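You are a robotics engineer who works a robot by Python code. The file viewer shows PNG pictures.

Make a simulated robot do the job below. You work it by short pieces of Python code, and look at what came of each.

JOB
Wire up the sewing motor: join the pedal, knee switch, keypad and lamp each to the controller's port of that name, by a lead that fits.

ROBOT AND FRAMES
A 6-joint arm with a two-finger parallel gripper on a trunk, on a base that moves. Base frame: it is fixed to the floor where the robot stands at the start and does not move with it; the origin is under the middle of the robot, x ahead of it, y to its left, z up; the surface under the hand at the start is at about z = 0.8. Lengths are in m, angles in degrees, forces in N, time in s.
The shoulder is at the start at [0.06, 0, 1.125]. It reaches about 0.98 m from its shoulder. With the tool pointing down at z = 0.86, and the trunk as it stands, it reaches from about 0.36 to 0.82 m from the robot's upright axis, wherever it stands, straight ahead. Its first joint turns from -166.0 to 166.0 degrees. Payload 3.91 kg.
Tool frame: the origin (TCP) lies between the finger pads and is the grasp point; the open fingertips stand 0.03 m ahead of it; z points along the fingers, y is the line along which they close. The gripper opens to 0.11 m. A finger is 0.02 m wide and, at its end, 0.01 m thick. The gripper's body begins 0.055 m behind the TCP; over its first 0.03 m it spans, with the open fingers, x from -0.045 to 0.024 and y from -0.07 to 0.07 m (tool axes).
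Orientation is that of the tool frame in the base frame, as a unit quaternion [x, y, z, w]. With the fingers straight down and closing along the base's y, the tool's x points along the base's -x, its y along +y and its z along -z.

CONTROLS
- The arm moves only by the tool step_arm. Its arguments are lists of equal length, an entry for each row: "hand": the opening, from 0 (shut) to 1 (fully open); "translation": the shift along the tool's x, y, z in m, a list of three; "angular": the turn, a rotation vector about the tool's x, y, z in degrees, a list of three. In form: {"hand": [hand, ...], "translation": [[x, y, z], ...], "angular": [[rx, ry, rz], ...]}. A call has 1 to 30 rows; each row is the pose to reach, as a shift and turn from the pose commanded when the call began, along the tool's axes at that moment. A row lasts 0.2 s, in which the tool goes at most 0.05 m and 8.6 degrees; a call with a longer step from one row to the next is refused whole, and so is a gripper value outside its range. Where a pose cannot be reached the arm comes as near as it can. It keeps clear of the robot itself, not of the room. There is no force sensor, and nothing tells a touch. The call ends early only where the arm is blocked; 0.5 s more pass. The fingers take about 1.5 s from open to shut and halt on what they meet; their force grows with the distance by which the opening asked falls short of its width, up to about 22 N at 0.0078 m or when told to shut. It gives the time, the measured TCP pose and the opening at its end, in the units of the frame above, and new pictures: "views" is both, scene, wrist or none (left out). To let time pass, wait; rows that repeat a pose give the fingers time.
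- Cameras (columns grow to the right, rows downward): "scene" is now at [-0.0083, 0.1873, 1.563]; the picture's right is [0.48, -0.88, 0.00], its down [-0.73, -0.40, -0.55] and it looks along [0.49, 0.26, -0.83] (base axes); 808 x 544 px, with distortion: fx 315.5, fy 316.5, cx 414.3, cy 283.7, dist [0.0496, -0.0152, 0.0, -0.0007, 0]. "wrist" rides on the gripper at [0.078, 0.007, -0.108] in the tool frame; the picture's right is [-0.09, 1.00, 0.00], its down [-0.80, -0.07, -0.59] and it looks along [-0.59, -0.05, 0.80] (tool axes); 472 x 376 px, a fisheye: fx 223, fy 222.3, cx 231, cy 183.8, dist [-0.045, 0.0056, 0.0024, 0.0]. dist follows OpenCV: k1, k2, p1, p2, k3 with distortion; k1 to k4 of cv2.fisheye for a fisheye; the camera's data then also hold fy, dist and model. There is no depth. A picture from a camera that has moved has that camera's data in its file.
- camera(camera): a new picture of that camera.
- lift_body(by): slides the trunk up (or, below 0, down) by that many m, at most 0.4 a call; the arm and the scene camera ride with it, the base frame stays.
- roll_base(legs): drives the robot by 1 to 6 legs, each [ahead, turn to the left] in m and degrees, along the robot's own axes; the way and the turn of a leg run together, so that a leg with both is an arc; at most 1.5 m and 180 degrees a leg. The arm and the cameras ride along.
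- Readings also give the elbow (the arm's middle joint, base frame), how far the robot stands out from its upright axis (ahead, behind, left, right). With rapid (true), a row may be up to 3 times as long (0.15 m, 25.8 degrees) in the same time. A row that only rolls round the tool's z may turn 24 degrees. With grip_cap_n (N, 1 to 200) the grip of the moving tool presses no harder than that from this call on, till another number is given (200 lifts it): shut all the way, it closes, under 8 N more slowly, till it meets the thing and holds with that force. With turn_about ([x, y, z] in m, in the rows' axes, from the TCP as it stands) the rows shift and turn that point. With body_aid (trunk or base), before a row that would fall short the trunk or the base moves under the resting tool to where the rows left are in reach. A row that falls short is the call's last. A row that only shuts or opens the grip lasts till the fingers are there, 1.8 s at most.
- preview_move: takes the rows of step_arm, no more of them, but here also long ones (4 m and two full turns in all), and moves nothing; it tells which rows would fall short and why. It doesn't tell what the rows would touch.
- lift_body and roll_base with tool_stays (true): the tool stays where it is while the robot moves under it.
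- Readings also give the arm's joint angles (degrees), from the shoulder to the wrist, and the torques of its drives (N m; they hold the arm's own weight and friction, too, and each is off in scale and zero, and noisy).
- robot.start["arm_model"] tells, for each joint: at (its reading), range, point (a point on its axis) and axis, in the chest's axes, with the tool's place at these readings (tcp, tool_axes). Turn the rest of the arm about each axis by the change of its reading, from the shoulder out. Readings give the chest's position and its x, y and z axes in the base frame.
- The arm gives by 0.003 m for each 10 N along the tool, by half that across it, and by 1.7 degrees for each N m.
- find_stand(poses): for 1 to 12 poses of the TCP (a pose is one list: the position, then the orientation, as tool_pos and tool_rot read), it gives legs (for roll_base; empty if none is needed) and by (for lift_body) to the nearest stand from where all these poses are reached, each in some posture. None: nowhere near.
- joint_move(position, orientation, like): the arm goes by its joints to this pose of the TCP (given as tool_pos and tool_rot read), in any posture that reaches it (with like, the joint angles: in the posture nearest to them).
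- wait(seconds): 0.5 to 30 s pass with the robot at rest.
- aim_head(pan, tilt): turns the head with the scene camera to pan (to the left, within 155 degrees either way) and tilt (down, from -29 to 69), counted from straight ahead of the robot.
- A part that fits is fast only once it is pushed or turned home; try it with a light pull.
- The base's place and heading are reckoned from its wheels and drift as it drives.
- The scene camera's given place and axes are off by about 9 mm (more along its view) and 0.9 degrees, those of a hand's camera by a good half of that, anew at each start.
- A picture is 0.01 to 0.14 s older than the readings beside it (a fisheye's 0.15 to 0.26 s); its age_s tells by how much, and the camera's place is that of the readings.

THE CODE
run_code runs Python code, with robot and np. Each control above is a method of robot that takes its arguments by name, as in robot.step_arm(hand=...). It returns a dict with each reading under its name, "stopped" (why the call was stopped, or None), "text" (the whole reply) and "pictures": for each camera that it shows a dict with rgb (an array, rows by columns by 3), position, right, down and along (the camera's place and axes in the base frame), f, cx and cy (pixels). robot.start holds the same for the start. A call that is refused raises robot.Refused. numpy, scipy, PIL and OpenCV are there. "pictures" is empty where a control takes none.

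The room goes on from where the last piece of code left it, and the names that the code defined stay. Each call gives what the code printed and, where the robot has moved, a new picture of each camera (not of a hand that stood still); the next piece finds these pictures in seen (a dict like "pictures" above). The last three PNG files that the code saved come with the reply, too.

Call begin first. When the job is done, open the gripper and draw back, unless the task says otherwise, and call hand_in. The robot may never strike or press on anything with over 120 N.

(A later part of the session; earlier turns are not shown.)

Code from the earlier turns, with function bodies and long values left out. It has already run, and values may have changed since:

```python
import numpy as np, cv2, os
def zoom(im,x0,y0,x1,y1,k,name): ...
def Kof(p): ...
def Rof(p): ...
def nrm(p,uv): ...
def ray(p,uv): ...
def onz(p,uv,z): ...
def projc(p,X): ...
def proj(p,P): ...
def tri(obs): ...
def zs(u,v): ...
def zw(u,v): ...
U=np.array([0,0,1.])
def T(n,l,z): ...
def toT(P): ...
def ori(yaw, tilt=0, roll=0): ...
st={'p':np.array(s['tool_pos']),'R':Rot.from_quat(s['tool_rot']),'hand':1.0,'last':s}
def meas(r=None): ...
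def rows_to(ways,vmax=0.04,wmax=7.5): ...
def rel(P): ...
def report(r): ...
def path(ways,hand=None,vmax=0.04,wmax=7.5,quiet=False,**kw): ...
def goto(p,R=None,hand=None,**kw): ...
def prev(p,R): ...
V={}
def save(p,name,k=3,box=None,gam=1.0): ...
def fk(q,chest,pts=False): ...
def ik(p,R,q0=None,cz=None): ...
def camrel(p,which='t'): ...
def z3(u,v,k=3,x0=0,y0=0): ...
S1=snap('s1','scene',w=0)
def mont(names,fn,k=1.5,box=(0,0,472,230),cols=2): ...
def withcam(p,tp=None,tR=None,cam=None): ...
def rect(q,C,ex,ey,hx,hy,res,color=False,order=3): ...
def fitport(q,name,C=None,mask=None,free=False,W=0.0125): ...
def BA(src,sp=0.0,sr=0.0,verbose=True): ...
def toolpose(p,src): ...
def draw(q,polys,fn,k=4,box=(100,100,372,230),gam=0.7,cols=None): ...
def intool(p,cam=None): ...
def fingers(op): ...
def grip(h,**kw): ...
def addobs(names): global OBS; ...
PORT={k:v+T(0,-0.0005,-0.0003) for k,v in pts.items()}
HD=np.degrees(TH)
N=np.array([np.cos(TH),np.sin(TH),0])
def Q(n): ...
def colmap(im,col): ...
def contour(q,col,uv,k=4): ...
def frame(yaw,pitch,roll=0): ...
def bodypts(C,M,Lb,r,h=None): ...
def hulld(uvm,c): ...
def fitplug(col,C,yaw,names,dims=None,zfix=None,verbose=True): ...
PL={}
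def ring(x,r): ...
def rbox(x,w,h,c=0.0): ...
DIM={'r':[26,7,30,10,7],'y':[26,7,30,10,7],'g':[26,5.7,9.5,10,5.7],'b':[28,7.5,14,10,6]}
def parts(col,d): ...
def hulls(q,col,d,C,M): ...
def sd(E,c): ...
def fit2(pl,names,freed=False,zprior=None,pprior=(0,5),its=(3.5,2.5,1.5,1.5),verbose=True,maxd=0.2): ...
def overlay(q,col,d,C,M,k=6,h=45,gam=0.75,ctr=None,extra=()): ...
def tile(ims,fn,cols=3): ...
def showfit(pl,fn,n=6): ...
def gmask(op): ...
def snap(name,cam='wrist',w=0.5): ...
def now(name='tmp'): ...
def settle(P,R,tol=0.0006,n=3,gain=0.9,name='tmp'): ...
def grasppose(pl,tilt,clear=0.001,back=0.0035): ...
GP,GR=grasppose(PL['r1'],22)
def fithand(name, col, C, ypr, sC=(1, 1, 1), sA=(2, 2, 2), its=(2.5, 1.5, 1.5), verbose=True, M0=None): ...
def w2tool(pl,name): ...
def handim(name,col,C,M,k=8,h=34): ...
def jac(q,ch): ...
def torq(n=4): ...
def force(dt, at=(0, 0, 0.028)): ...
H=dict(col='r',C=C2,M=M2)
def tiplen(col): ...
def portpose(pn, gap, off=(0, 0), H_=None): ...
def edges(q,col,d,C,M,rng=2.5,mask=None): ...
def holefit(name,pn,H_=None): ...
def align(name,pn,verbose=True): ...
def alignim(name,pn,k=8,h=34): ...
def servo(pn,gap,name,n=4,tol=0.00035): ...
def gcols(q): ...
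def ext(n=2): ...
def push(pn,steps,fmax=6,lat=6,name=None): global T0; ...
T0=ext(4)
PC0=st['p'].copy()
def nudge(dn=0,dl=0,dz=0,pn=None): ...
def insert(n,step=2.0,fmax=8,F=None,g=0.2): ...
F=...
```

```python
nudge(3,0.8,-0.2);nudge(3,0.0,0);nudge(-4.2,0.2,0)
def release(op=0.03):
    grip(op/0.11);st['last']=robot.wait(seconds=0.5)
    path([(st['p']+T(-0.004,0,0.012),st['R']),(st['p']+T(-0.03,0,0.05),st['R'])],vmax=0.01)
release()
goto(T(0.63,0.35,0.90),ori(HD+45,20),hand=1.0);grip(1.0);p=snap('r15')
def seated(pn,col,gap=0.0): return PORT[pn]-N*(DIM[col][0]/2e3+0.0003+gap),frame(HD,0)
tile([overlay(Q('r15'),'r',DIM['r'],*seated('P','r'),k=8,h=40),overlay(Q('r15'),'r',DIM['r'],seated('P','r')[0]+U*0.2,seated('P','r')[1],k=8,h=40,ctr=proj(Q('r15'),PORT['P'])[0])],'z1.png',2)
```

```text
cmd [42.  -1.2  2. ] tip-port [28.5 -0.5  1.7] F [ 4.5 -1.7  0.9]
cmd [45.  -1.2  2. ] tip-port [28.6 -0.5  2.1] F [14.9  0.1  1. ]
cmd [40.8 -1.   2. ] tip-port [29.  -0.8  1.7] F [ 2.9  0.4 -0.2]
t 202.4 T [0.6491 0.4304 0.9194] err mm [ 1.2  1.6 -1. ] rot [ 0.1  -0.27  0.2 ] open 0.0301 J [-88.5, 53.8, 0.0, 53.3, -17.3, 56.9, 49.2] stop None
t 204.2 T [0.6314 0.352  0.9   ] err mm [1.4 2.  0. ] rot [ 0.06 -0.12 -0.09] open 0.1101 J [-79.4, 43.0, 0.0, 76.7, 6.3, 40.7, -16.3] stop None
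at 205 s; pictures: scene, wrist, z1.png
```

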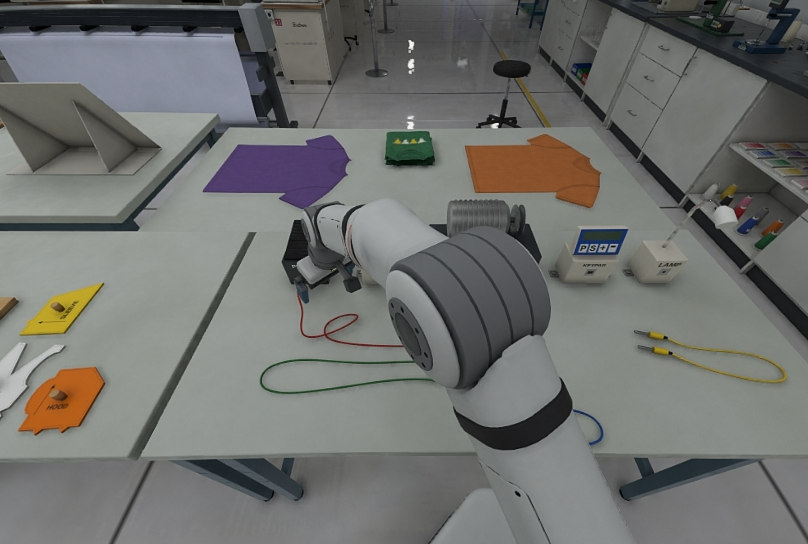

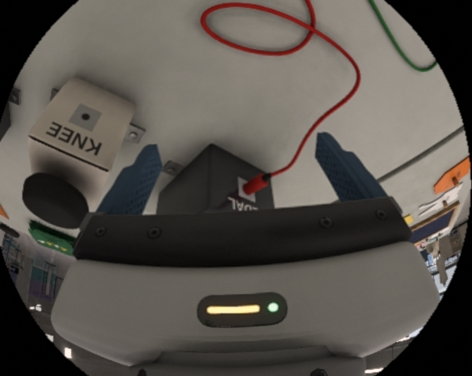

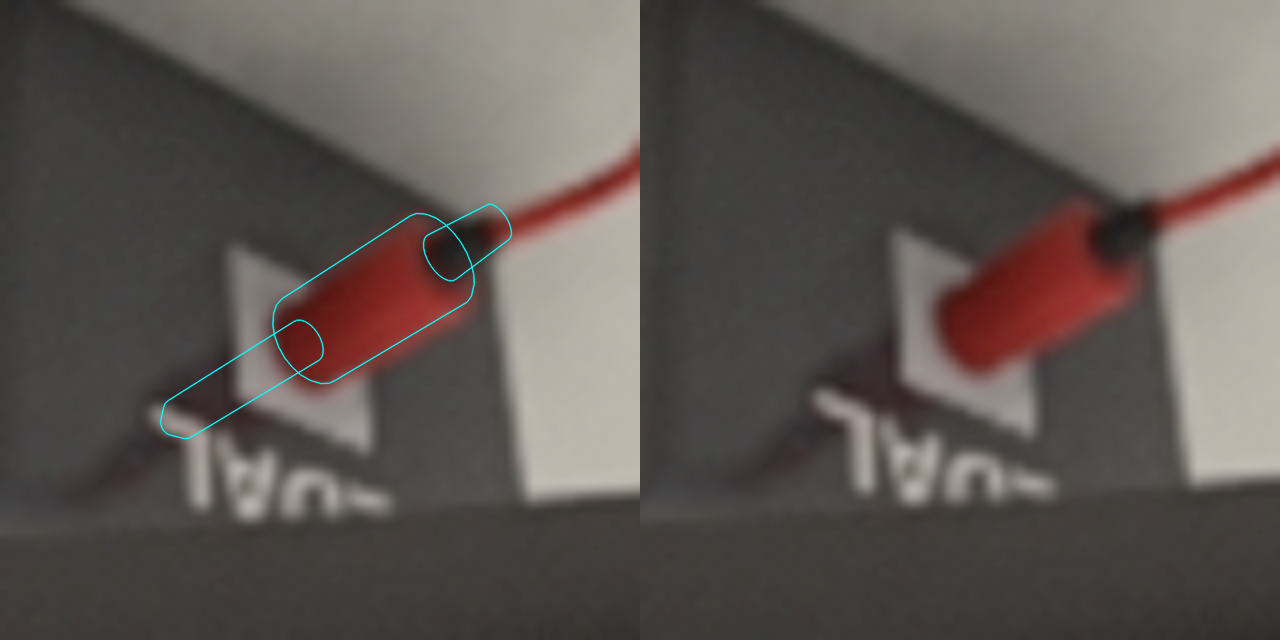

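```python
cnt=[0]
def nn_(pre): cnt[0]+=1;return '%s_%d'%(pre,cnt[0])
def look(pl,dyaws=(50,0),tilt=20,z=0.875,ahead=0.035,freed=False,old=(),zc=None):
    names=list(old)
    for dy in dyaws:
        y=pl['yaw']+dy;P=pl['C']+frame(y,0)[:,0]*ahead;P[2]=z
        goto(P,ori(y,tilt),quiet=True);n=nn_('v');snap(n);names.append(n)
    return names
def pregrasp(pl,tilt,op=0.032,back=0.0035):
    global GP,GR
    GP,GR=grasppose(pl,tilt,clear=-0.0025,back=back)
    goto(GP+U*0.04,GR,hand=op/0.11,quiet=True);grip(op/0.11)
    goto(GP+U*0.016,GR,vmax=0.012,quiet=True);n=nn_('g');snap(n)
    C,M=w2tool(pl,n);print('predicted',(C*1e3).round(1));C,M=fithand(n,pl['col'],C,M,(1,1,.7),(1,.2,.5),its=(3.5,2.5,1.5,1.5))
    want=GR.inv().apply(pl['C']-GP-U*0.016);e=st['R'].apply(C-want);print('correction',(toT(e)*1e3).round(1))
    return n,C,M,e
def lower(pl,e):
    global T0
    goto(st['p']+e-U*0.0135,vmax=0.006,quiet=True);T0=ext(3)
    for i in range(9):
        goto(st['p']-U*0.0007,quiet=True);F=force(ext(2)-T0);print('  z',st['p'][2].round(4),F.round(1))
        if F[2]<-1.2: break
    n=nn_('g');snap(n);C,M=w2tool(pl,n);print('predicted',(C*1e3).round(1))
    # on the table: the height under the fingers is known from the touch
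    C,M=fithand(n,pl['col'],C,M,(1.5,1.5,.7),(1,.1,.5),its=(3.5,2.5,1.5,1.5))
    goto(st['p']+U*0.0007,quiet=True)
    return n,C,M
def close(pl,C,M,lift=0.04):
    global H
    col=pl['col'];grip((DIM[col][1]*2e-3+0.0045)/0.11);grip(0.0);n1=nn_('g');p=snap(n1);print('opening',p['open'])
    C1,M1=fithand(n1,col,C*[1,0,1],M,(1,1,.4),(2,1.5,2))
    goto(st['p']+U*lift,vmax=0.01,quiet=True);n2=nn_('g');p=snap(n2);print('opening',p['open'])
    C2,M2=fithand(n2,col,C1,M1,(.5,.5,.3),(2,1.5,2));H=dict(col=col,C=C2,M=M2,ref=n2)
    return [handim(n1,col,C1,M1,7),handim(n2,col,C2,M2,7)]
goto(T(0.56,0.15,0.92),ori(HD,20),quiet=True)
nm=look(PL['r2'],(70,0))
PL['r2']=fit2(PL['r2'],nm,zprior=(0.8097,0.0003),pprior=(0,1));showfit(PL['r2'],'z1.png')
n,C,M,e=pregrasp(PL['r2'],22);tile([handim(n,'r',C,M)],'z2.png',1)
```

```text
r [ 0.5052 -0.0365  0.8097] ypr [-46.7  -0.    0. ] dims [25.35  6.7  29.4   9.8   7.  ] rms 0.63 ['v_1', 'v_2'] shift 0.6
predicted [ 2.2 -1.6 39.1]
inhand g_3 C [ 3.7 -0.3 40.4] axis yaw -0.1 tilt 21.9 delta [-0.86  1.3  -1.77 -0.02  0.08  0.  ] n [63, 10, 29] rms 0.66
correction [-0.3 -0.4 -0.8]
at 214 s; pictures: scene, wrist, z1.png, z2.png
```

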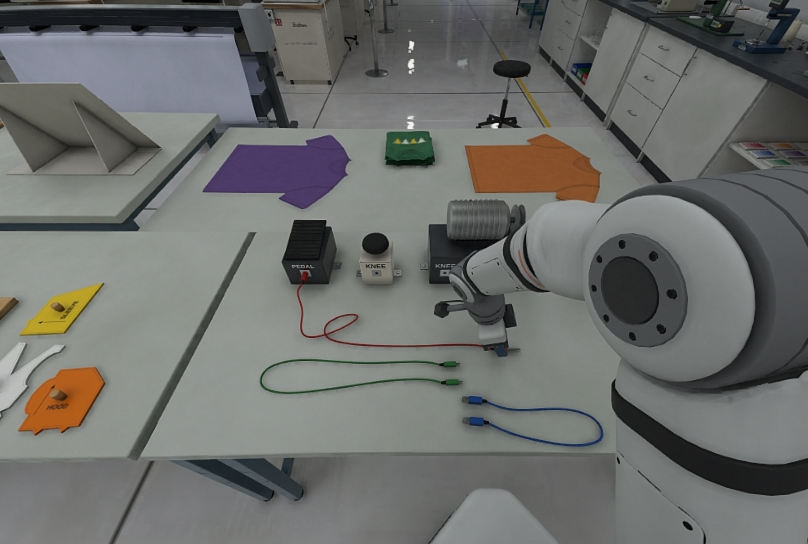

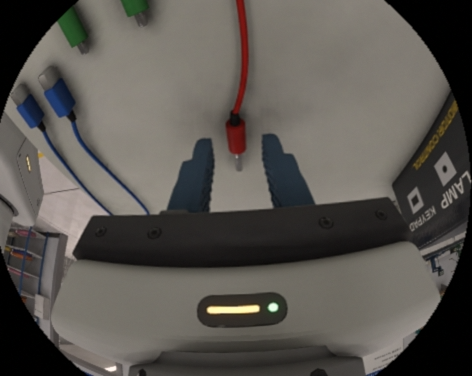

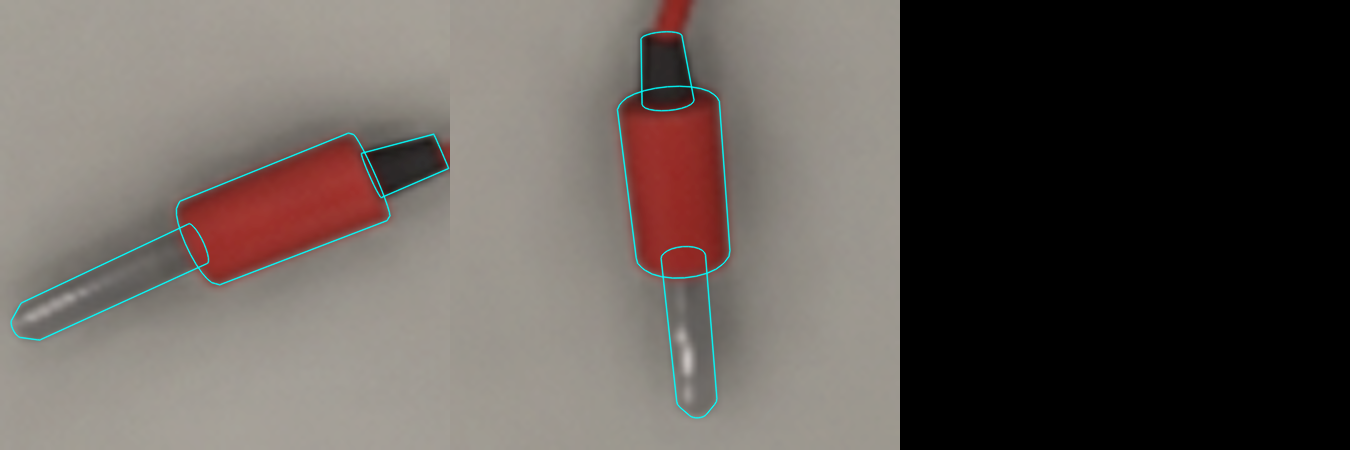

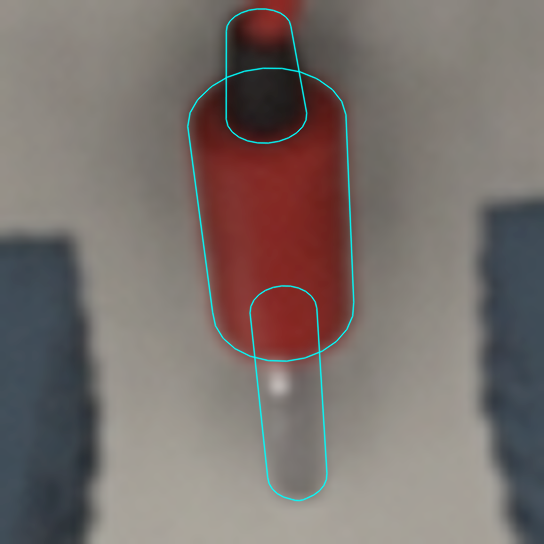

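```python
n,C,M=lower(PL['r2'],e)
ims=[handim(n,'r',C,M,7)]+close(PL['r2'],C,M);tile(ims,'z1.png')
CUR='cP';P,R=portpose(CUR,0.03);print(toT(P),ik(P,R,[-50,30,0,100,0,20,0]))
path([(T(0.55,-0.01,0.885),ori(0,22)),(T(0.60,0.012,0.875),R),(P,R)],vmax=0.02,wmax=5)
n=nn_('h');snap(n);V[n]['agn']=True;fithand(n,'r',H['C'],H['M'],(.5,.5,.3),(2,2,2));align(n,CUR);tile([alignim(n,CUR,9,46)],'z2.png',1)
```

```text
z 0.8328 [ 0.   0.1 -0.1]
  z 0.8321 [ 0.  -0.1 -0.3]
  z 0.8314 [-0.  -0.1 -0.2]
  z 0.8307 [-0.1  0.5 -3.4]
predicted [-3.5 -0.9 24.9]
inhand g_4 C [-1.5  0.2 24.8] axis yaw -0.3 tilt 22.0 delta [-1.87  1.12 -0.66 -0.18  0.03 -0.  ] n [66, 11, 26] rms 0.6
opening 0.0126
inhand g_5 C [-1.5 -0.  24.8] axis yaw -0.3 tilt 21.4 delta [ 0.06 -0.04 -0.04  0.04  0.59 -0.  ] n [13, 9, 23] rms 0.9
opening 0.0126
inhand g_6 C [-1.7 -0.  25. ] axis yaw -0.1 tilt 21.6 delta [ 0.22  0.03 -0.05  0.22 -0.13  0.  ] n [14, 11, 29] rms 1.09
[0.6192 0.0127 0.8682] (array([-53.,  29.,   0., 108.,  -6.,  21.,  12.]), np.float64(0.0))
t 231.9 T [0.6199 0.0153 0.8678] err mm [ 0.7  2.6 -0.4] rot [ 0.33 -0.   -0.04] open 0.0126 J [-53.2, 29.5, 0.0, 108.0, -5.4, 21.2, 11.2] stop None
inhand h_7 C [-1.7  0.1 25. ] axis yaw -0.7 tilt 21.0 delta [-0.01  0.1  -0.03 -0.6   0.52  0.  ] n [6, 12, 22] rms 0.66
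h_7 hole - tip (n,l,z) mm [29.89 -1.54 -0.02] hole vs map [-0.13  0.39 -0.27] axis deg [-0.06 -0.05] rms 3.5 402
at 232 s; pictures: scene, wrist, z1.png, z2.png
```

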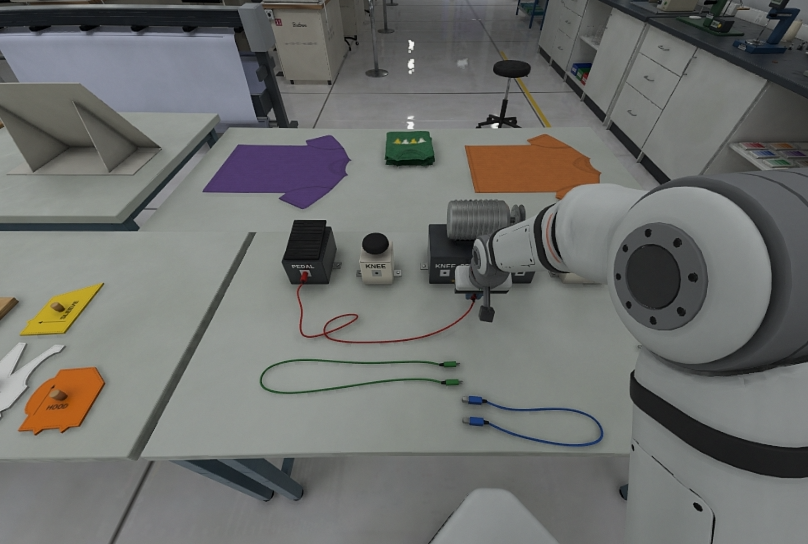

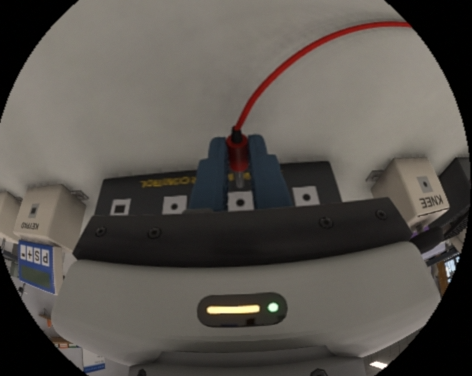

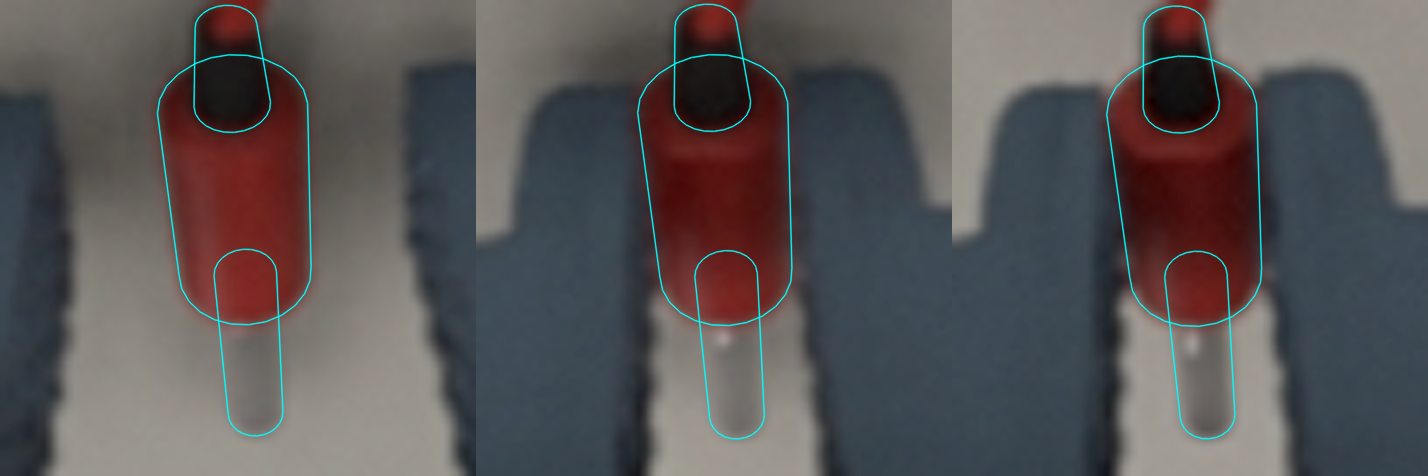

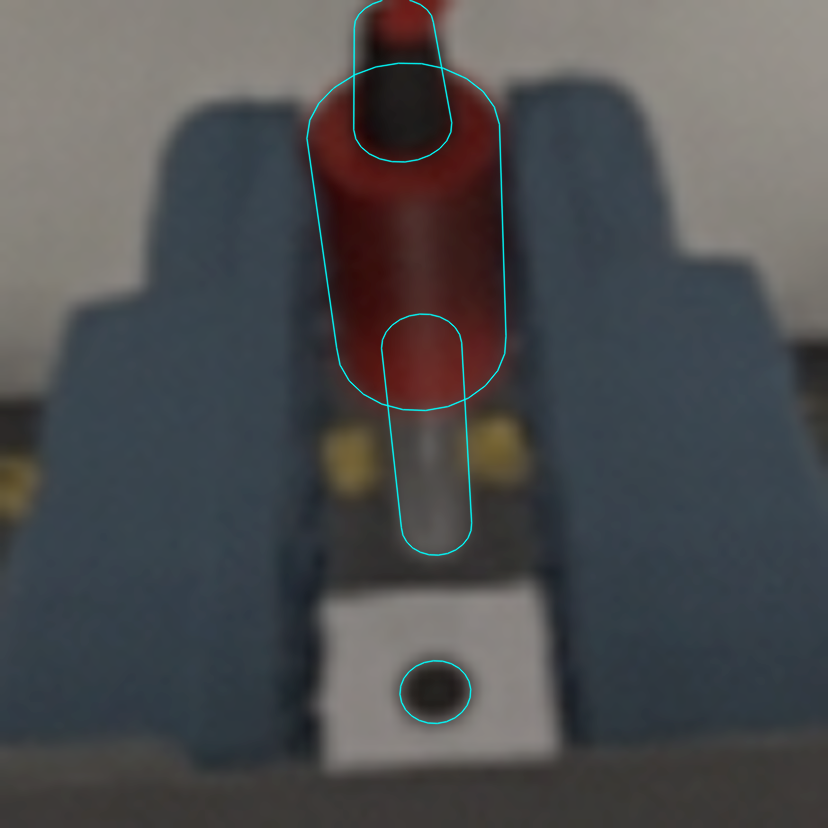

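```python
def servo(pn,gap,n=5,tol=0.00035,up=0.001):
    name=nn_('h')
    for i in range(n):
        snap(name);V[name]['agn']=True;e=align(name,pn)+[0,0,up]
        dn=e[0]-gap
        if np.hypot(e[1],e[2])<tol and abs(dn)<0.003: break
        if i==n-1: break
        g=0.7 if abs(dn)<0.003 else 1.0
        goto(st['p']+T(dn if abs(dn)>=0.003 else 0,e[1]*g,e[2]*g),vmax=0.006,quiet=True)
    return name,e
def enter(e,depth=5,fmax=3.5):
    global T0,PC0
    T0=ext(4);PC0=st['p'].copy()
    F=nudge(e[0]*1e3-5);F=nudge(3)
    for i in range(int((depth+2)/1.25)):
        F=nudge(1.25,*[-np.clip(.25*f,-.5,.5) if abs(f)>0.6 else 0 for f in F[1:]])
        if F[0]>fmax: break
    return F
n,e=servo(CUR,0.011)
F=enter(e)
n2=nn_('h');snap(n2);tile([alignim(n,CUR,7,46),alignim(n2,CUR,7,46)],'z1.png',2)
```

```text
h_8 hole - tip (n,l,z) mm [29.91 -1.54  0.03] hole vs map [-0.11  0.38 -0.23] axis deg [-0.06 -0.05] rms 3.9 402
h_8 hole - tip (n,l,z) mm [10.69  0.21 -1.53] hole vs map [-0.06  0.34 -0.11] axis deg [-0.04 -0.03] rms 5.0 481
h_8 hole - tip (n,l,z) mm [10.77  0.21 -1.46] hole vs map [-0.02  0.37 -0.04] axis deg [-0.04 -0.03] rms 5.2 481
h_8 hole - tip (n,l,z) mm [10.66  0.25 -1.15] hole vs map [0.02 0.4  0.02] axis deg [-0.04 -0.03] rms 5.4 486
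cmd [ 5.7 -0.   0. ] tip-port [-4.3  0.3 -0.4] F [-0.1 -0.1  0.2]
cmd [8.7 0.  0. ] tip-port [-1.7  0.1 -0.2] F [ 0.2 -0.1 -0.2]
cmd [ 9.9 -0.   0. ] tip-port [-0.8 -0.   0.1] F [ 0.2 -0.1 -0.1]
cmd [11.2 -0.   0. ] tip-port [-0.7  0.4 -0.1] F [ 2.6 -0.1 -1. ]
cmd [12.4 -0.   0.2] tip-port [ 1.1 -0.2  0.2] F [ 3.8 -0.6 -1.9]
at 247 s; pictures: scene, wrist, z1.png
```

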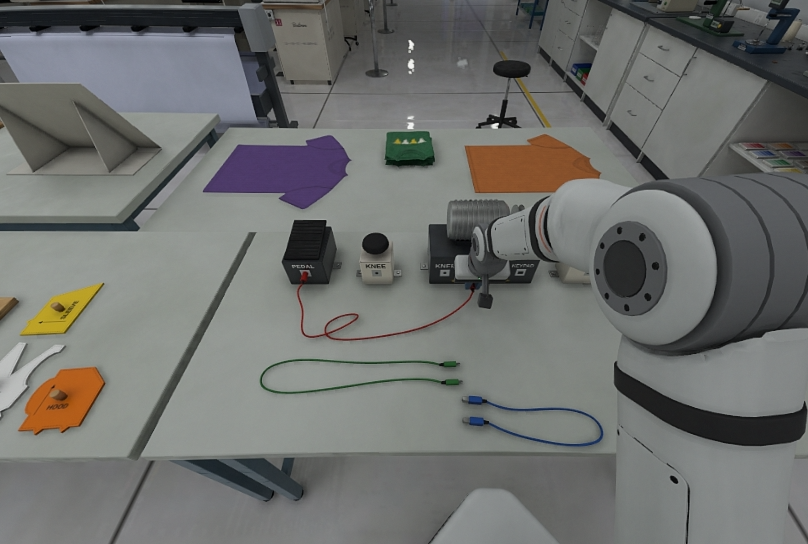

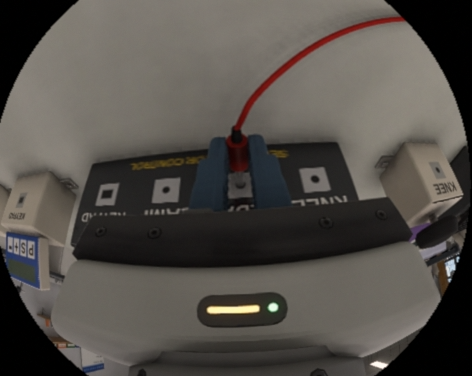

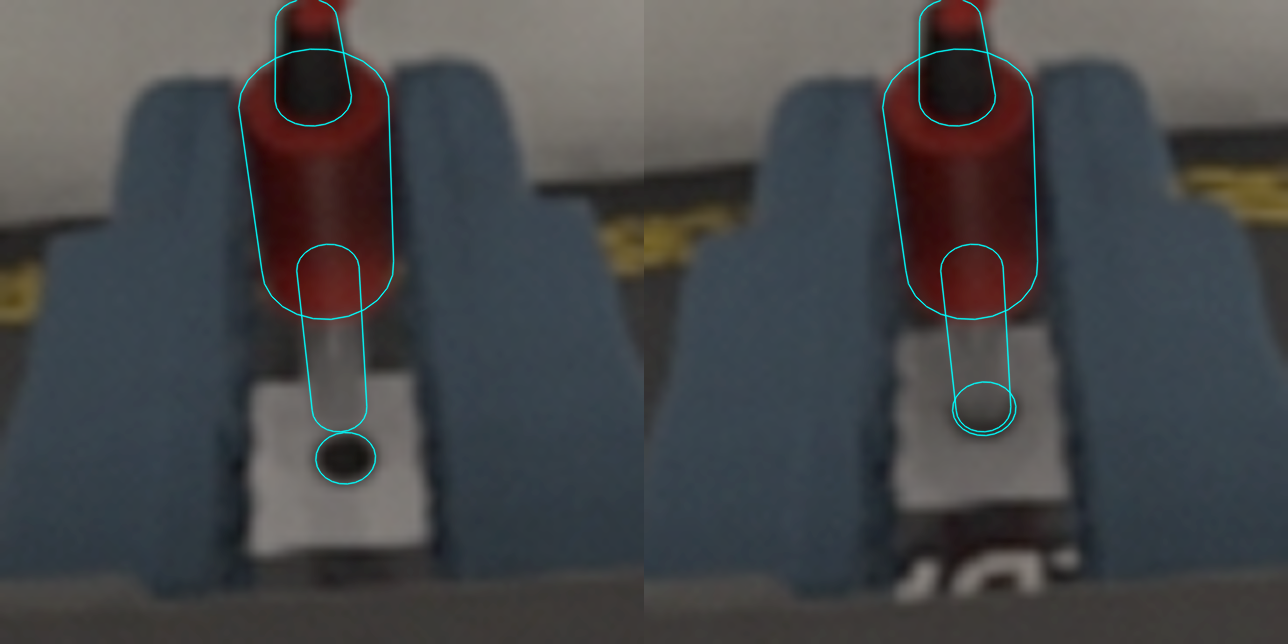

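```python
F=nudge(0,0.15,0.6);F=nudge(0,0,0.5)
if F[0]<2.5:
    F=insert(11,2.0,13,F,g=0.15)
    F=insert(14,1.0,19,F,g=0.1)
n2=nn_('h');snap(n2);tile([alignim(n2,CUR,9,46)],'z1.png',1)
```

```text
cmd [12.4  0.1  0.8] tip-port [2.3 0.5 0.9] F [-0.1 -0.4 -1.8]
cmd [12.4  0.1  1.3] tip-port [2.3 0.5 0.9] F [ 0.2 -0.1 -1.3]
cmd [14.4  0.1  1.5] tip-port [4.7 0.2 1.1] F [-0.3 -0.2  0.6]
cmd [16.4  0.1  1.5] tip-port [7.1 0.8 0.8] F [ 0.   0.1 -0.1]
cmd [18.4  0.2  1.5] tip-port [9.5 0.4 1.5] F [ 1.1 -0.1  1.2]
cmd [20.4  0.2  1.3] tip-port [9.8 0.7 0.3] F [ 3.2 -0.1 -0.5]
cmd [22.4  0.2  1.3] tip-port [12.2  0.1  1.9] F [ 3.  -0.1 -0.5]
cmd [24.4  0.2  1.3] tip-port [12.4  1.   1.5] F [ 3.  -0.1 -0.5]
cmd [26.4  0.2  1.4] tip-port [15.2 -0.3  1. ] F [ 3.3 -0.3  0.8]
cmd [28.4  0.2  1.3] tip-port [16.3  1.3  0.8] F [ 5.8 -0.4 -1. ]
cmd [30.4  0.2  1.5] tip-port [17.8  0.3  1.9] F [ 9.1 -0.4 -1.4]
cmd [32.4  0.2  1.7] tip-port [18.4  0.5  1.6] F [11.  -0.3 -1.2]
cmd [34.4  0.2  1.9] tip-port [20.6  0.   1.7] F [ 9.4 -0.5 -0.5]
cmd [35.4  0.2  1.9] tip-port [22.   0.4  1. ] F [ 9.4 -0.5 -0.6]
cmd [36.4  0.3  1.9] tip-port [21.8  0.8  0.4] F [ 9.5 -0.6  0.5]
cmd [37.4  0.3  1.9] tip-port [23.4  0.4  1.7] F [ 9.6 -0.3  0.5]
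cmd [38.4  0.3  1.8] tip-port [24.   0.5  1.2] F [ 9.6 -0.6  0.4]
cmd [39.4  0.4  1.8] tip-port [25.9  0.7  1.5] F [ 9.2 -0.7 -1.1]
cmd [40.4  0.4  1.9] tip-port [26.4 -0.   1.2] F [ 9.4  1.5 -1.5]
cmd [41.4  0.3  2.1] tip-port [27.8  0.2  0.7] F [ 9.4 -0.4  0.2]
cmd [42.4  0.3  2.1] tip-port [28.2  0.2  0.8] F [10.4 -0.7  0.3]
cmd [43.4  0.4  2.1] tip-port [28.2  0.2  0.7] F [13.4 -0.8 -0. ]
cmd [44.4  0.4  2.1] tip-port [28.3  0.1  0.7] F [15.9 -0.8 -0.3]
cmd [45.4  0.5  2.1] tip-port [28.5  0.8  0.6] F [18.7  1.6 -2.1]
cmd [46.4  0.4  2.3] tip-port [28.   0.6  0.6] F [18.3 -0.6 -0.4]
cmd [47.4  0.4  2.3] tip-port [28.   0.2  0.4] F [20.6 -0.8 -0.7]
at 286 s; pictures: scene, wrist, z1.png
```

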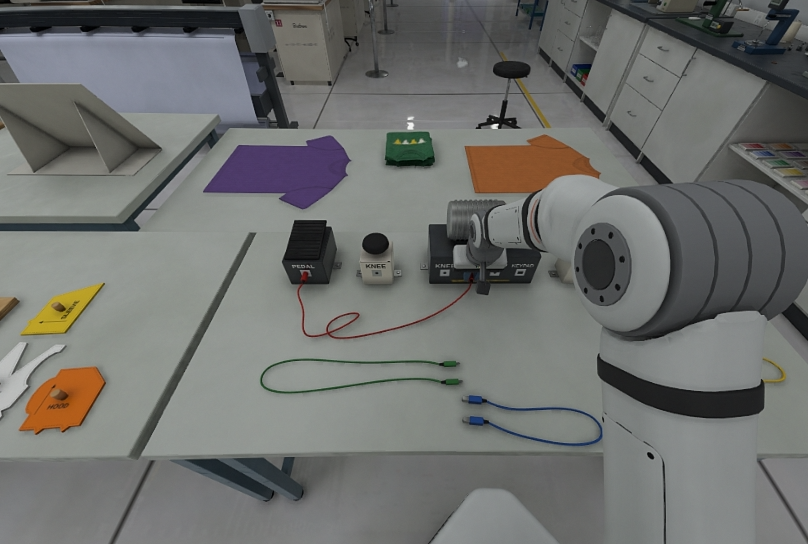

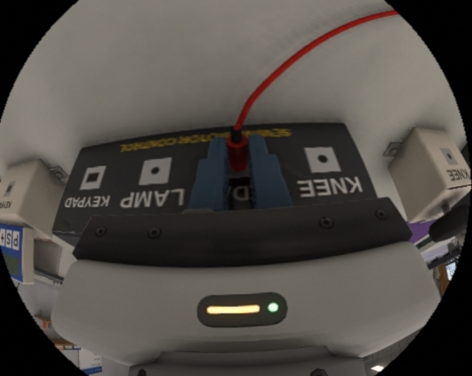

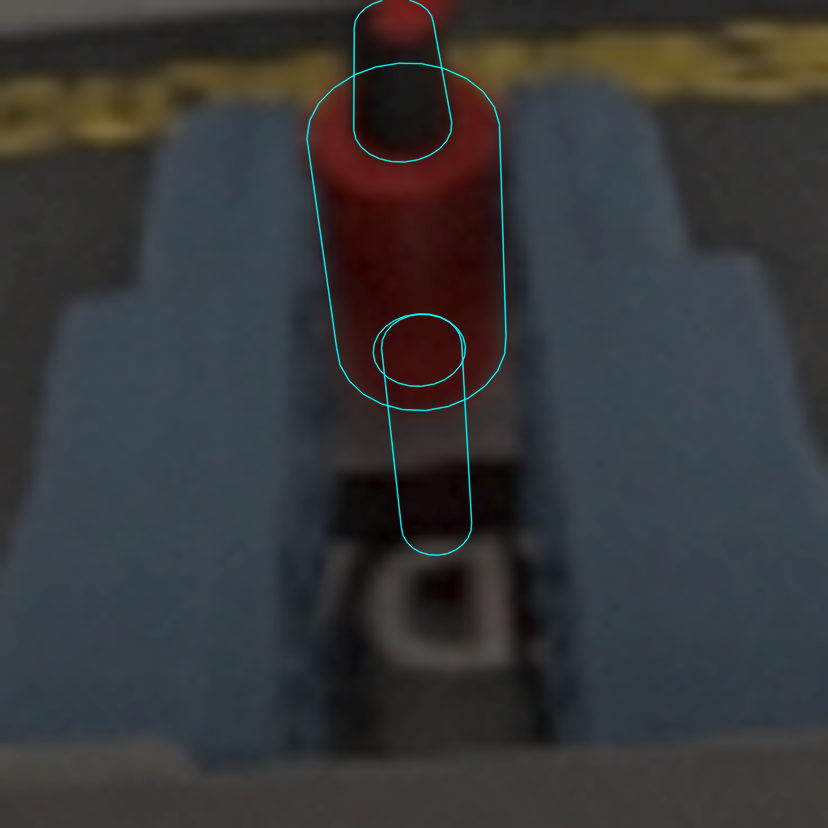

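```python
def pulltest(F,pull=-2.0,reseat=13):
    for i in range(12):
        F=nudge(-np.clip((F[0]-pull)/3.2,0.6,3),*[-np.clip(.15*f,-.4,.4) if abs(f)>1 else 0 for f in F[1:]])
        if F[0]<pull: break
    for i in range(8):
        F=nudge(np.clip((reseat-F[0])/3.0,0.7,3))
        if F[0]>reseat: break
    F=nudge(-(F[0]-2.5)/3.0);return F
F=pulltest(F)
release()
def checkseat(pn,col,side=1,dy=45):
    goto(T(0.63,toT(PORT[pn])[1]-side*0.06,0.905),ori(HD+side*dy,18),hand=1.0,quiet=True);grip(1.0);n=nn_('k');snap(n)
    C,M=seated(pn,col);q=Q(n);c=proj(q,C)[0]
    return [overlay(q,col,DIM[col],C,M,k=8,h=40,ctr=c),overlay(q,col,DIM[col],C+U*.3,M,k=8,h=40,ctr=c)]
tile(checkseat('cP','r'),'z1.png',2)
goto(T(0.56,-0.25,0.92),ori(HD+30,20),quiet=True)
PL['y2']['pitch']=0;PL['y1']['pitch']=0;PL['y2']['C'][2]=0.8097;PL['y1']['C'][2]=0.8097
for y in (126-70,126):print(ik(PL['y2']['C']*[1,1,0]+[0,0,.86],ori(y,22)))
nm=look(PL['y2'],(-70,0))
PL['y2']=fit2(PL['y2'],nm+['a11'],freed=True,zprior=(0.8097,0.0005),pprior=(0,2),its=(5,3.5,2.5,1.5,1.5));showfit(PL['y2'],'z2.png')
```

```text
cmd [44.4  0.4  2.3] tip-port [28.6  0.4  0.6] F [16.3 -0.6 -1.7]
cmd [41.4  0.4  2.5] tip-port [29.   0.7  1.4] F [8.7 1.8 0.6]
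cmd [38.4  0.1  2.5] tip-port [28.5  0.7  0.8] F [ 1.2 -0.   2.3]
cmd [37.4  0.1  2.2] tip-port [28.4  0.5  0.5] F [-2.   0.   1.7]
cmd [40.4  0.1  2.2] tip-port [27.8  0.5  0.6] F [ 5.3 -0.1  0.7]
cmd [43.   0.1  2.2] tip-port [28.2  1.1  0.7] F [12.4 -0.2  0.2]
cmd [43.7  0.1  2.2] tip-port [28.2  1.1  0.6] F [12.6 -0.3  0.2]
cmd [44.4  0.1  2.2] tip-port [28.2  0.6  1.3] F [14.9 -0.3  0.1]
cmd [40.2  0.1  2.2] tip-port [28.7  0.5  0.8] F [ 5.5 -0.2  0.9]
t 303.2 T [0.6497 0.0133 0.9212] err mm [1.4 1.7 0.4] rot [ 0.16 -0.05  0.03] open 0.03 J [-52.7, 28.1, 0.0, 100.1, -3.8, 30.2, 8.9] stop None
(array([ -5.,  32.,   0., 106.,  33.,  33., -78.]), np.float64(0.0))
(array([  -4.,   42.,    0.,   87.,   21.,   65., -133.]), np.float64(0.0))
y [ 0.5026 -0.3787  0.8099] ypr [122.    0.1  -0. ] dims [24.9   7.06 30.8   9.55  7.  ] rms 1.46 ['v_12', 'v_13', 'a11'] shift 3.6
at 312 s; pictures: scene, wrist, z1.png, z2.png
```

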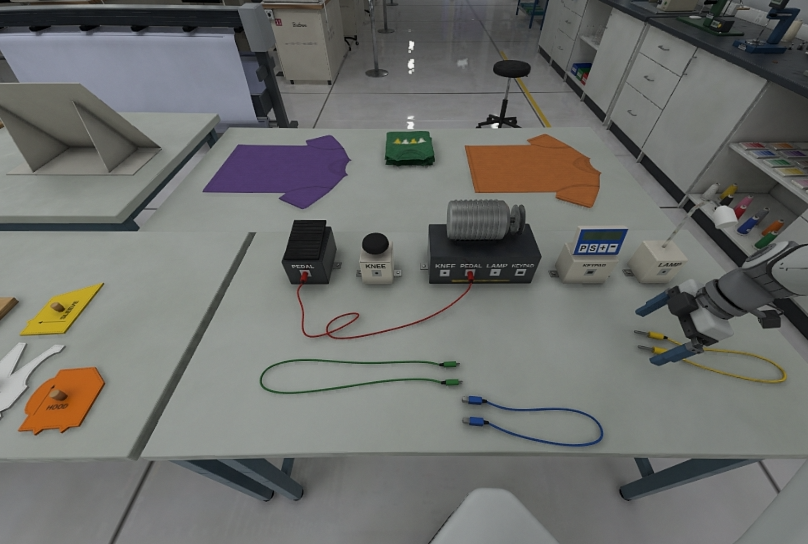

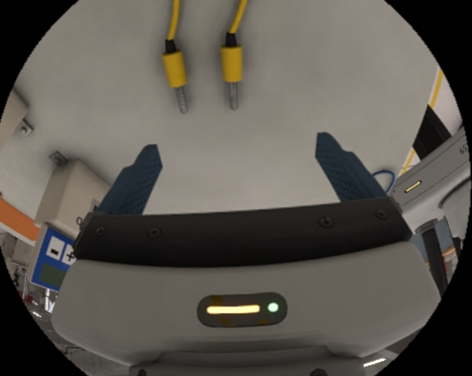

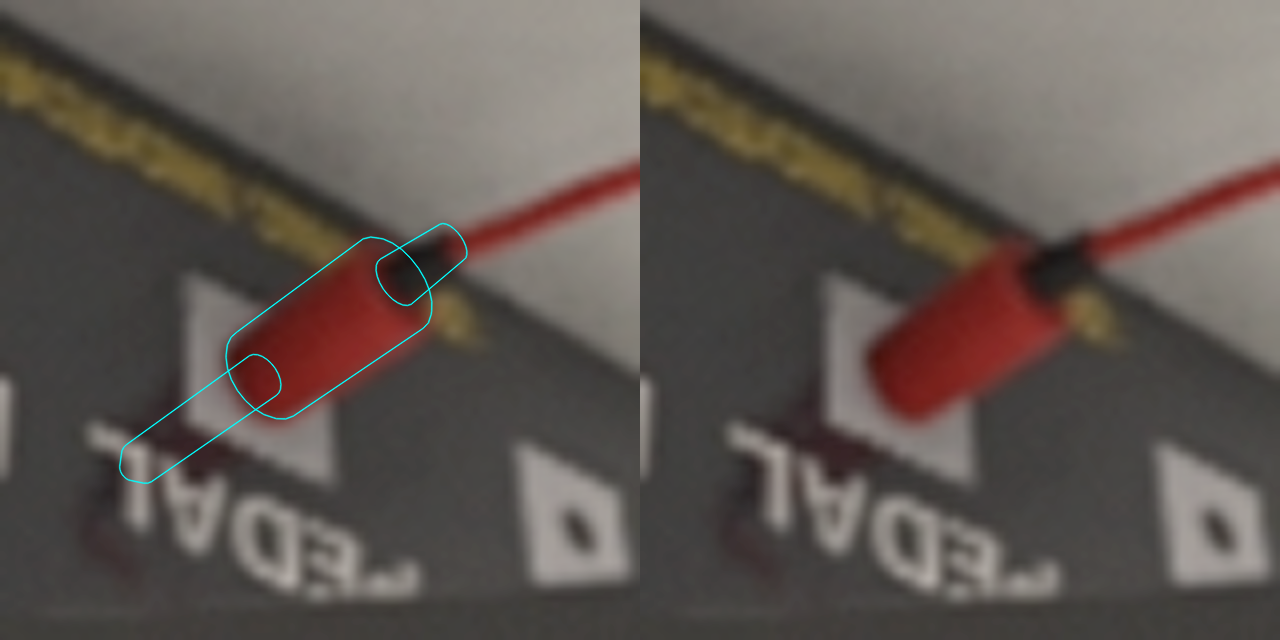

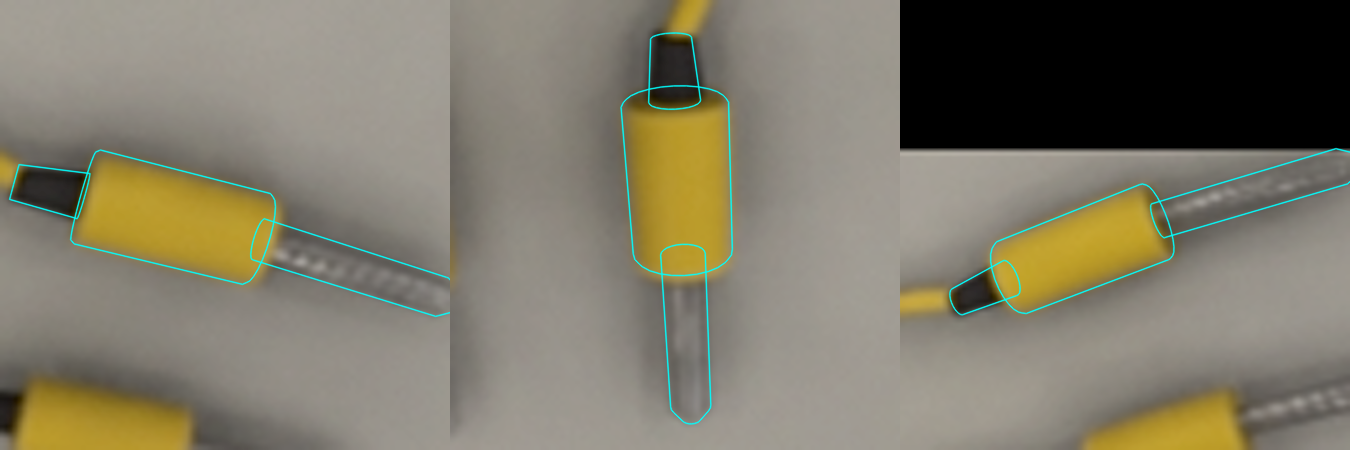

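```python
PL['y2']=fit2(PL['y2'],nm,zprior=(0.8097,0.0003),pprior=(0,1),its=(3.5,2.5,1.5,1.5));showfit(PL['y2'],'z1.png')
n,C,M,e=pregrasp(PL['y2'],22);tile([handim(n,'y',C,M)],'z2.png',1)
# lead lengths from the earlier scene picture
def plen(pts,z=0.805): P=onz(S1,pts,z);return np.linalg.norm(np.diff(P,axis=0),axis=1).sum()
print('yellow cable',plen([z3(*a,3,400,160) for a in [(803,534),(860,560),(940,570),(1040,580),(1110,602),(1150,635),(1157,655),(1135,665),(1060,660),(960,636),(880,607),(817,580)]]))
print('blue cable',plen([z3(*a,3,400,160) for a in [(262,724),(320,746),(400,749),(480,746),(560,762),(600,795),(606,830),(580,852),(520,855),(420,842),(330,818),(266,788)]]))
```

```text
y [ 0.502  -0.3792  0.8097] ypr [122.   -0.1  -0. ] dims [25.35  6.71 29.4   9.8   7.  ] rms 1.21 ['v_12', 'v_13'] shift 1.7
predicted [ 4.4 -1.3 38.6]
inhand g_14 C [ 5.8 -0.8 38.9] axis yaw 0.2 tilt 21.9 delta [-1.2   0.53 -0.75  0.11  0.12 -0.  ] n [64, 9, 26] rms 0.81
correction [ 0.2 -2.3 -0.2]
yellow cable 0.44672091612026393
blue cable 0.44642608489534774
at 315 s; pictures: scene, wrist, z1.png, z2.png
```

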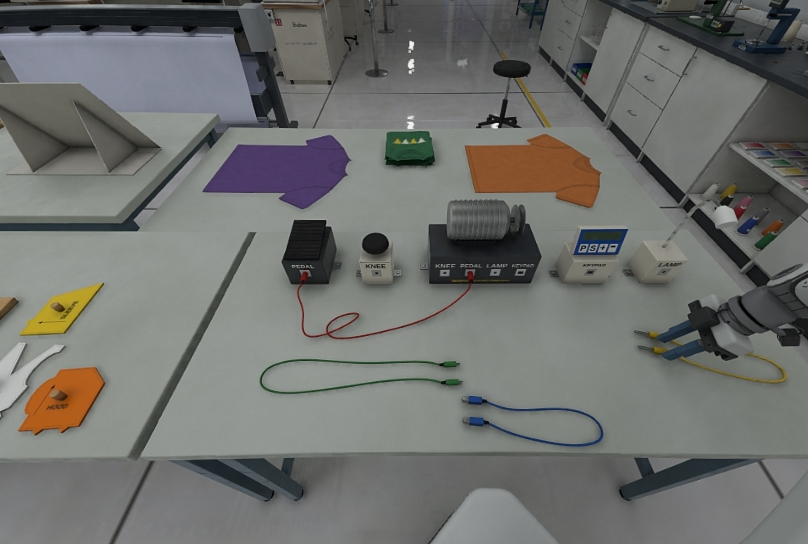

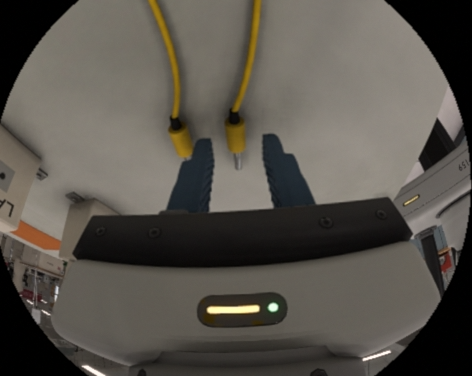

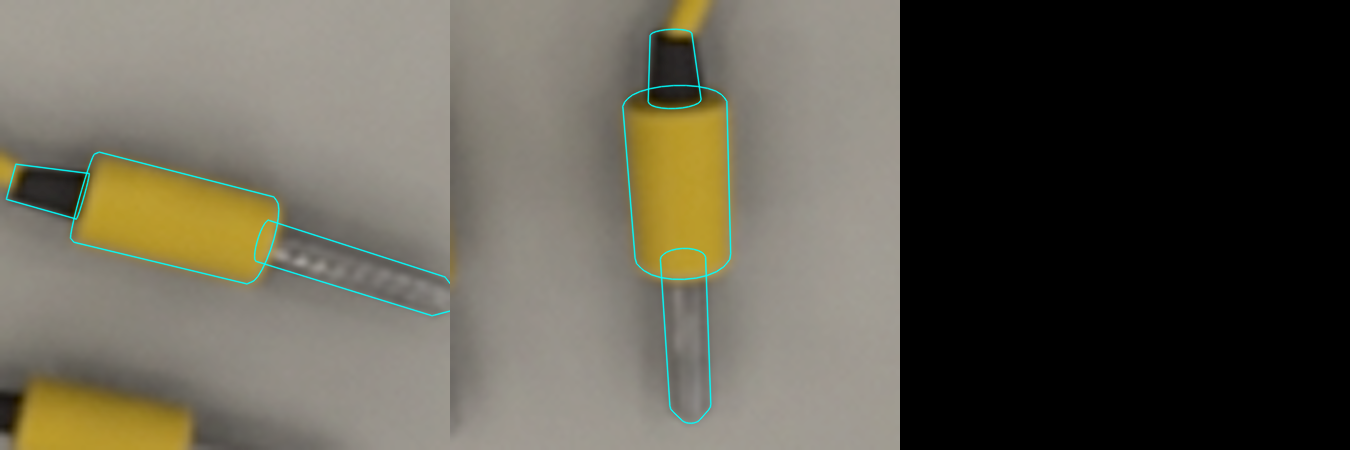

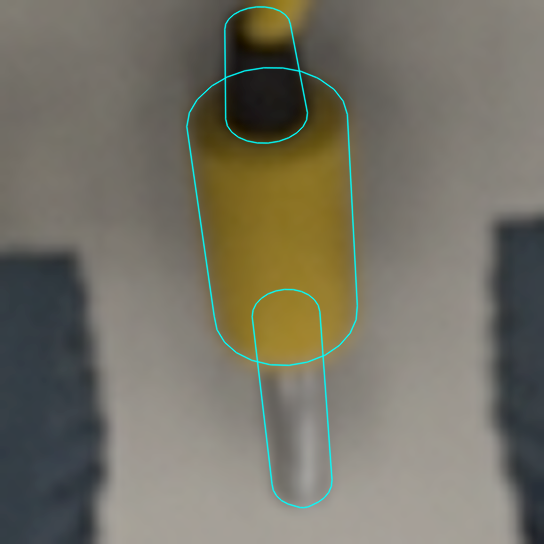

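```python
n,C,M=lower(PL['y2'],e)
ims=[handim(n,'y',C,M,7)]+close(PL['y2'],C,M);tile(ims,'z1.png')
path([(T(0.49,-0.25,0.885),ori(130,22)),(T(0.49,-0.05,0.885),ori(130,22)),(T(0.51,0.12,0.885),ori(110,22))],vmax=0.02,wmax=5)
```

```text
z 0.8334 [ 0.1 -0.1  0. ]
  z 0.8327 [-0.  -0.1  0.1]
  z 0.832 [ 0.  -0.1  0.2]
  z 0.8313 [-0.2 -0.4 -2.3]
predicted [-2.7  1.3 24. ]
inhand g_15 C [-1.3  0.8 24.6] axis yaw 0.1 tilt 22.1 delta [-1.05 -0.46 -1.11  0.11 -0.    0.  ] n [65, 7, 29] rms 0.81
opening 0.0128
inhand g_16 C [-1.6  0.1 24.9] axis yaw -0.6 tilt 21.2 delta [ 0.43  0.08 -0.16 -0.71  0.89 -0.  ] n [8, 6, 28] rms 0.8
opening 0.0128
inhand g_17 C [-1.9  0.1 25. ] axis yaw -0.7 tilt 21.6 delta [ 0.35  0.03  0.03 -0.16 -0.45 -0.  ] n [15, 12, 28] rms 1.0
t 333.6 T [0.5111 0.1227 0.8841] err mm [ 1.1  2.7 -0.9] rot [ 0.2  -0.03  0.01] open 0.0128 J [-59.3, 21.4, 0.0, 119.1, 35.7, 30.1, -80.5] stop None
at 334 s; pictures: scene, wrist, z1.png
```

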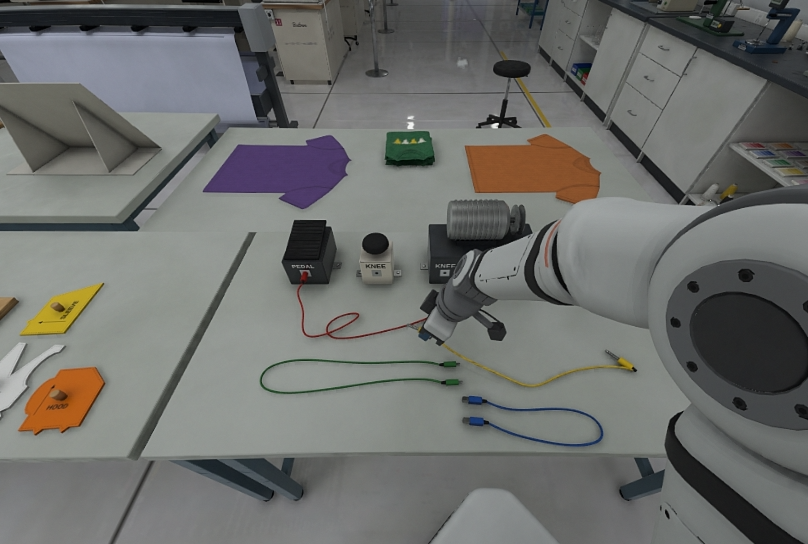

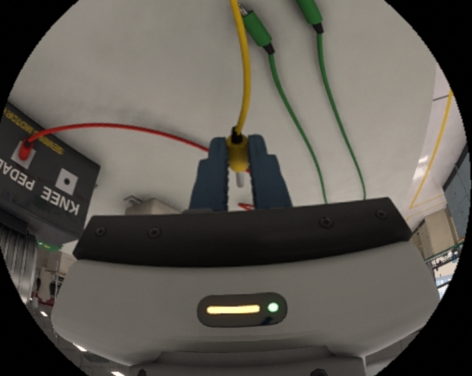

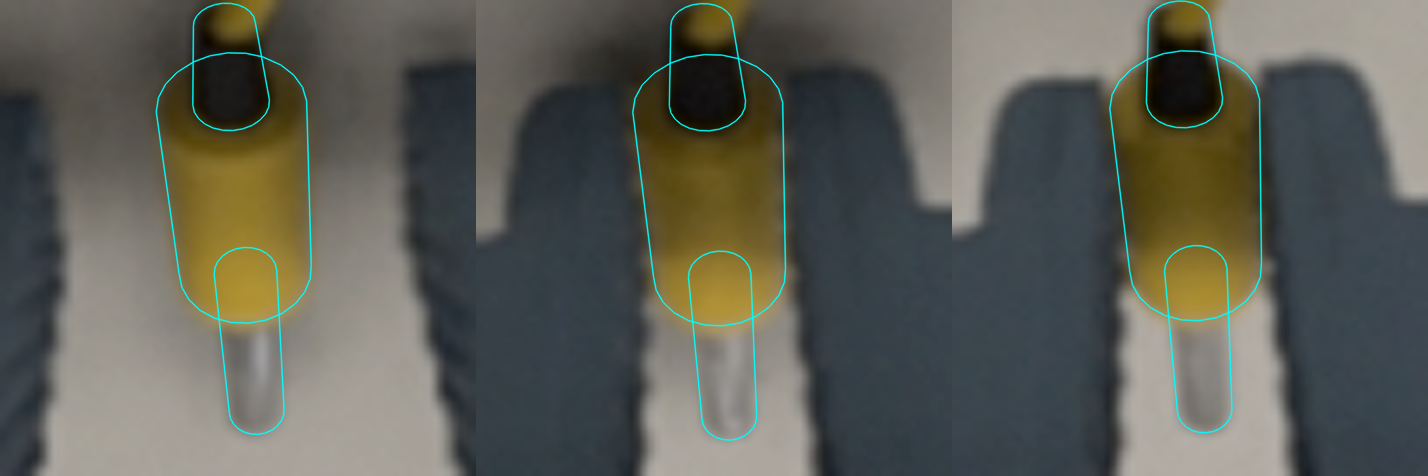

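```python
CUR='K';P,R=portpose(CUR,0.03)
path([(T(0.57,0.22,0.885),ori(70,22)),(T(0.60,0.251,0.875),R),(P,R)],vmax=0.02,wmax=5)
n=nn_('h');snap(n);V[n]['agn']=True;fithand(n,'y',H['C'],H['M'],(.5,.5,.3),(2,2,2));align(n,CUR);im0=alignim(n,CUR,7,46)
n,e=servo(CUR,0.012,up=0.0015)
tile([im0,alignim(n,CUR,7,46)],'z1.png',2)
```

```text
t 337.2 T [0.6209 0.2523 0.866 ] err mm [ 1.8  1.7 -1.8] rot [-0.09  0.09 -0.03] open 0.0128 J [-77.1, 38.2, 0.0, 91.9, -19.9, 32.4, 45.0] stop None
inhand h_18 C [-1.9  0.1 25. ] axis yaw 0.3 tilt 21.7 delta [-0.03 -0.01 -0.03  1.   -0.03 -0.  ] n [14, 11, 24] rms 1.23
h_18 hole - tip (n,l,z) mm [27.88 -1.66  1.35] hole vs map [-0.45  0.63 -0.89] axis deg [-0.06 -0.05] rms 2.5 396
h_19 hole - tip (n,l,z) mm [27.99 -1.71  1.37] hole vs map [-0.42  0.59 -0.83] axis deg [-0.06 -0.05] rms 2.3 396
h_19 hole - tip (n,l,z) mm [12.7  -0.   -2.93] hole vs map [0.   0.54 0.  ] axis deg [-0.04 -0.04] rms 4.1 479
h_19 hole - tip (n,l,z) mm [12.54 -0.01 -1.5 ] hole vs map [-0.07  0.13 -0.12] axis deg [-0.04 -0.05] rms 4.4 493
at 341 s; pictures: scene, wrist, z1.png
```

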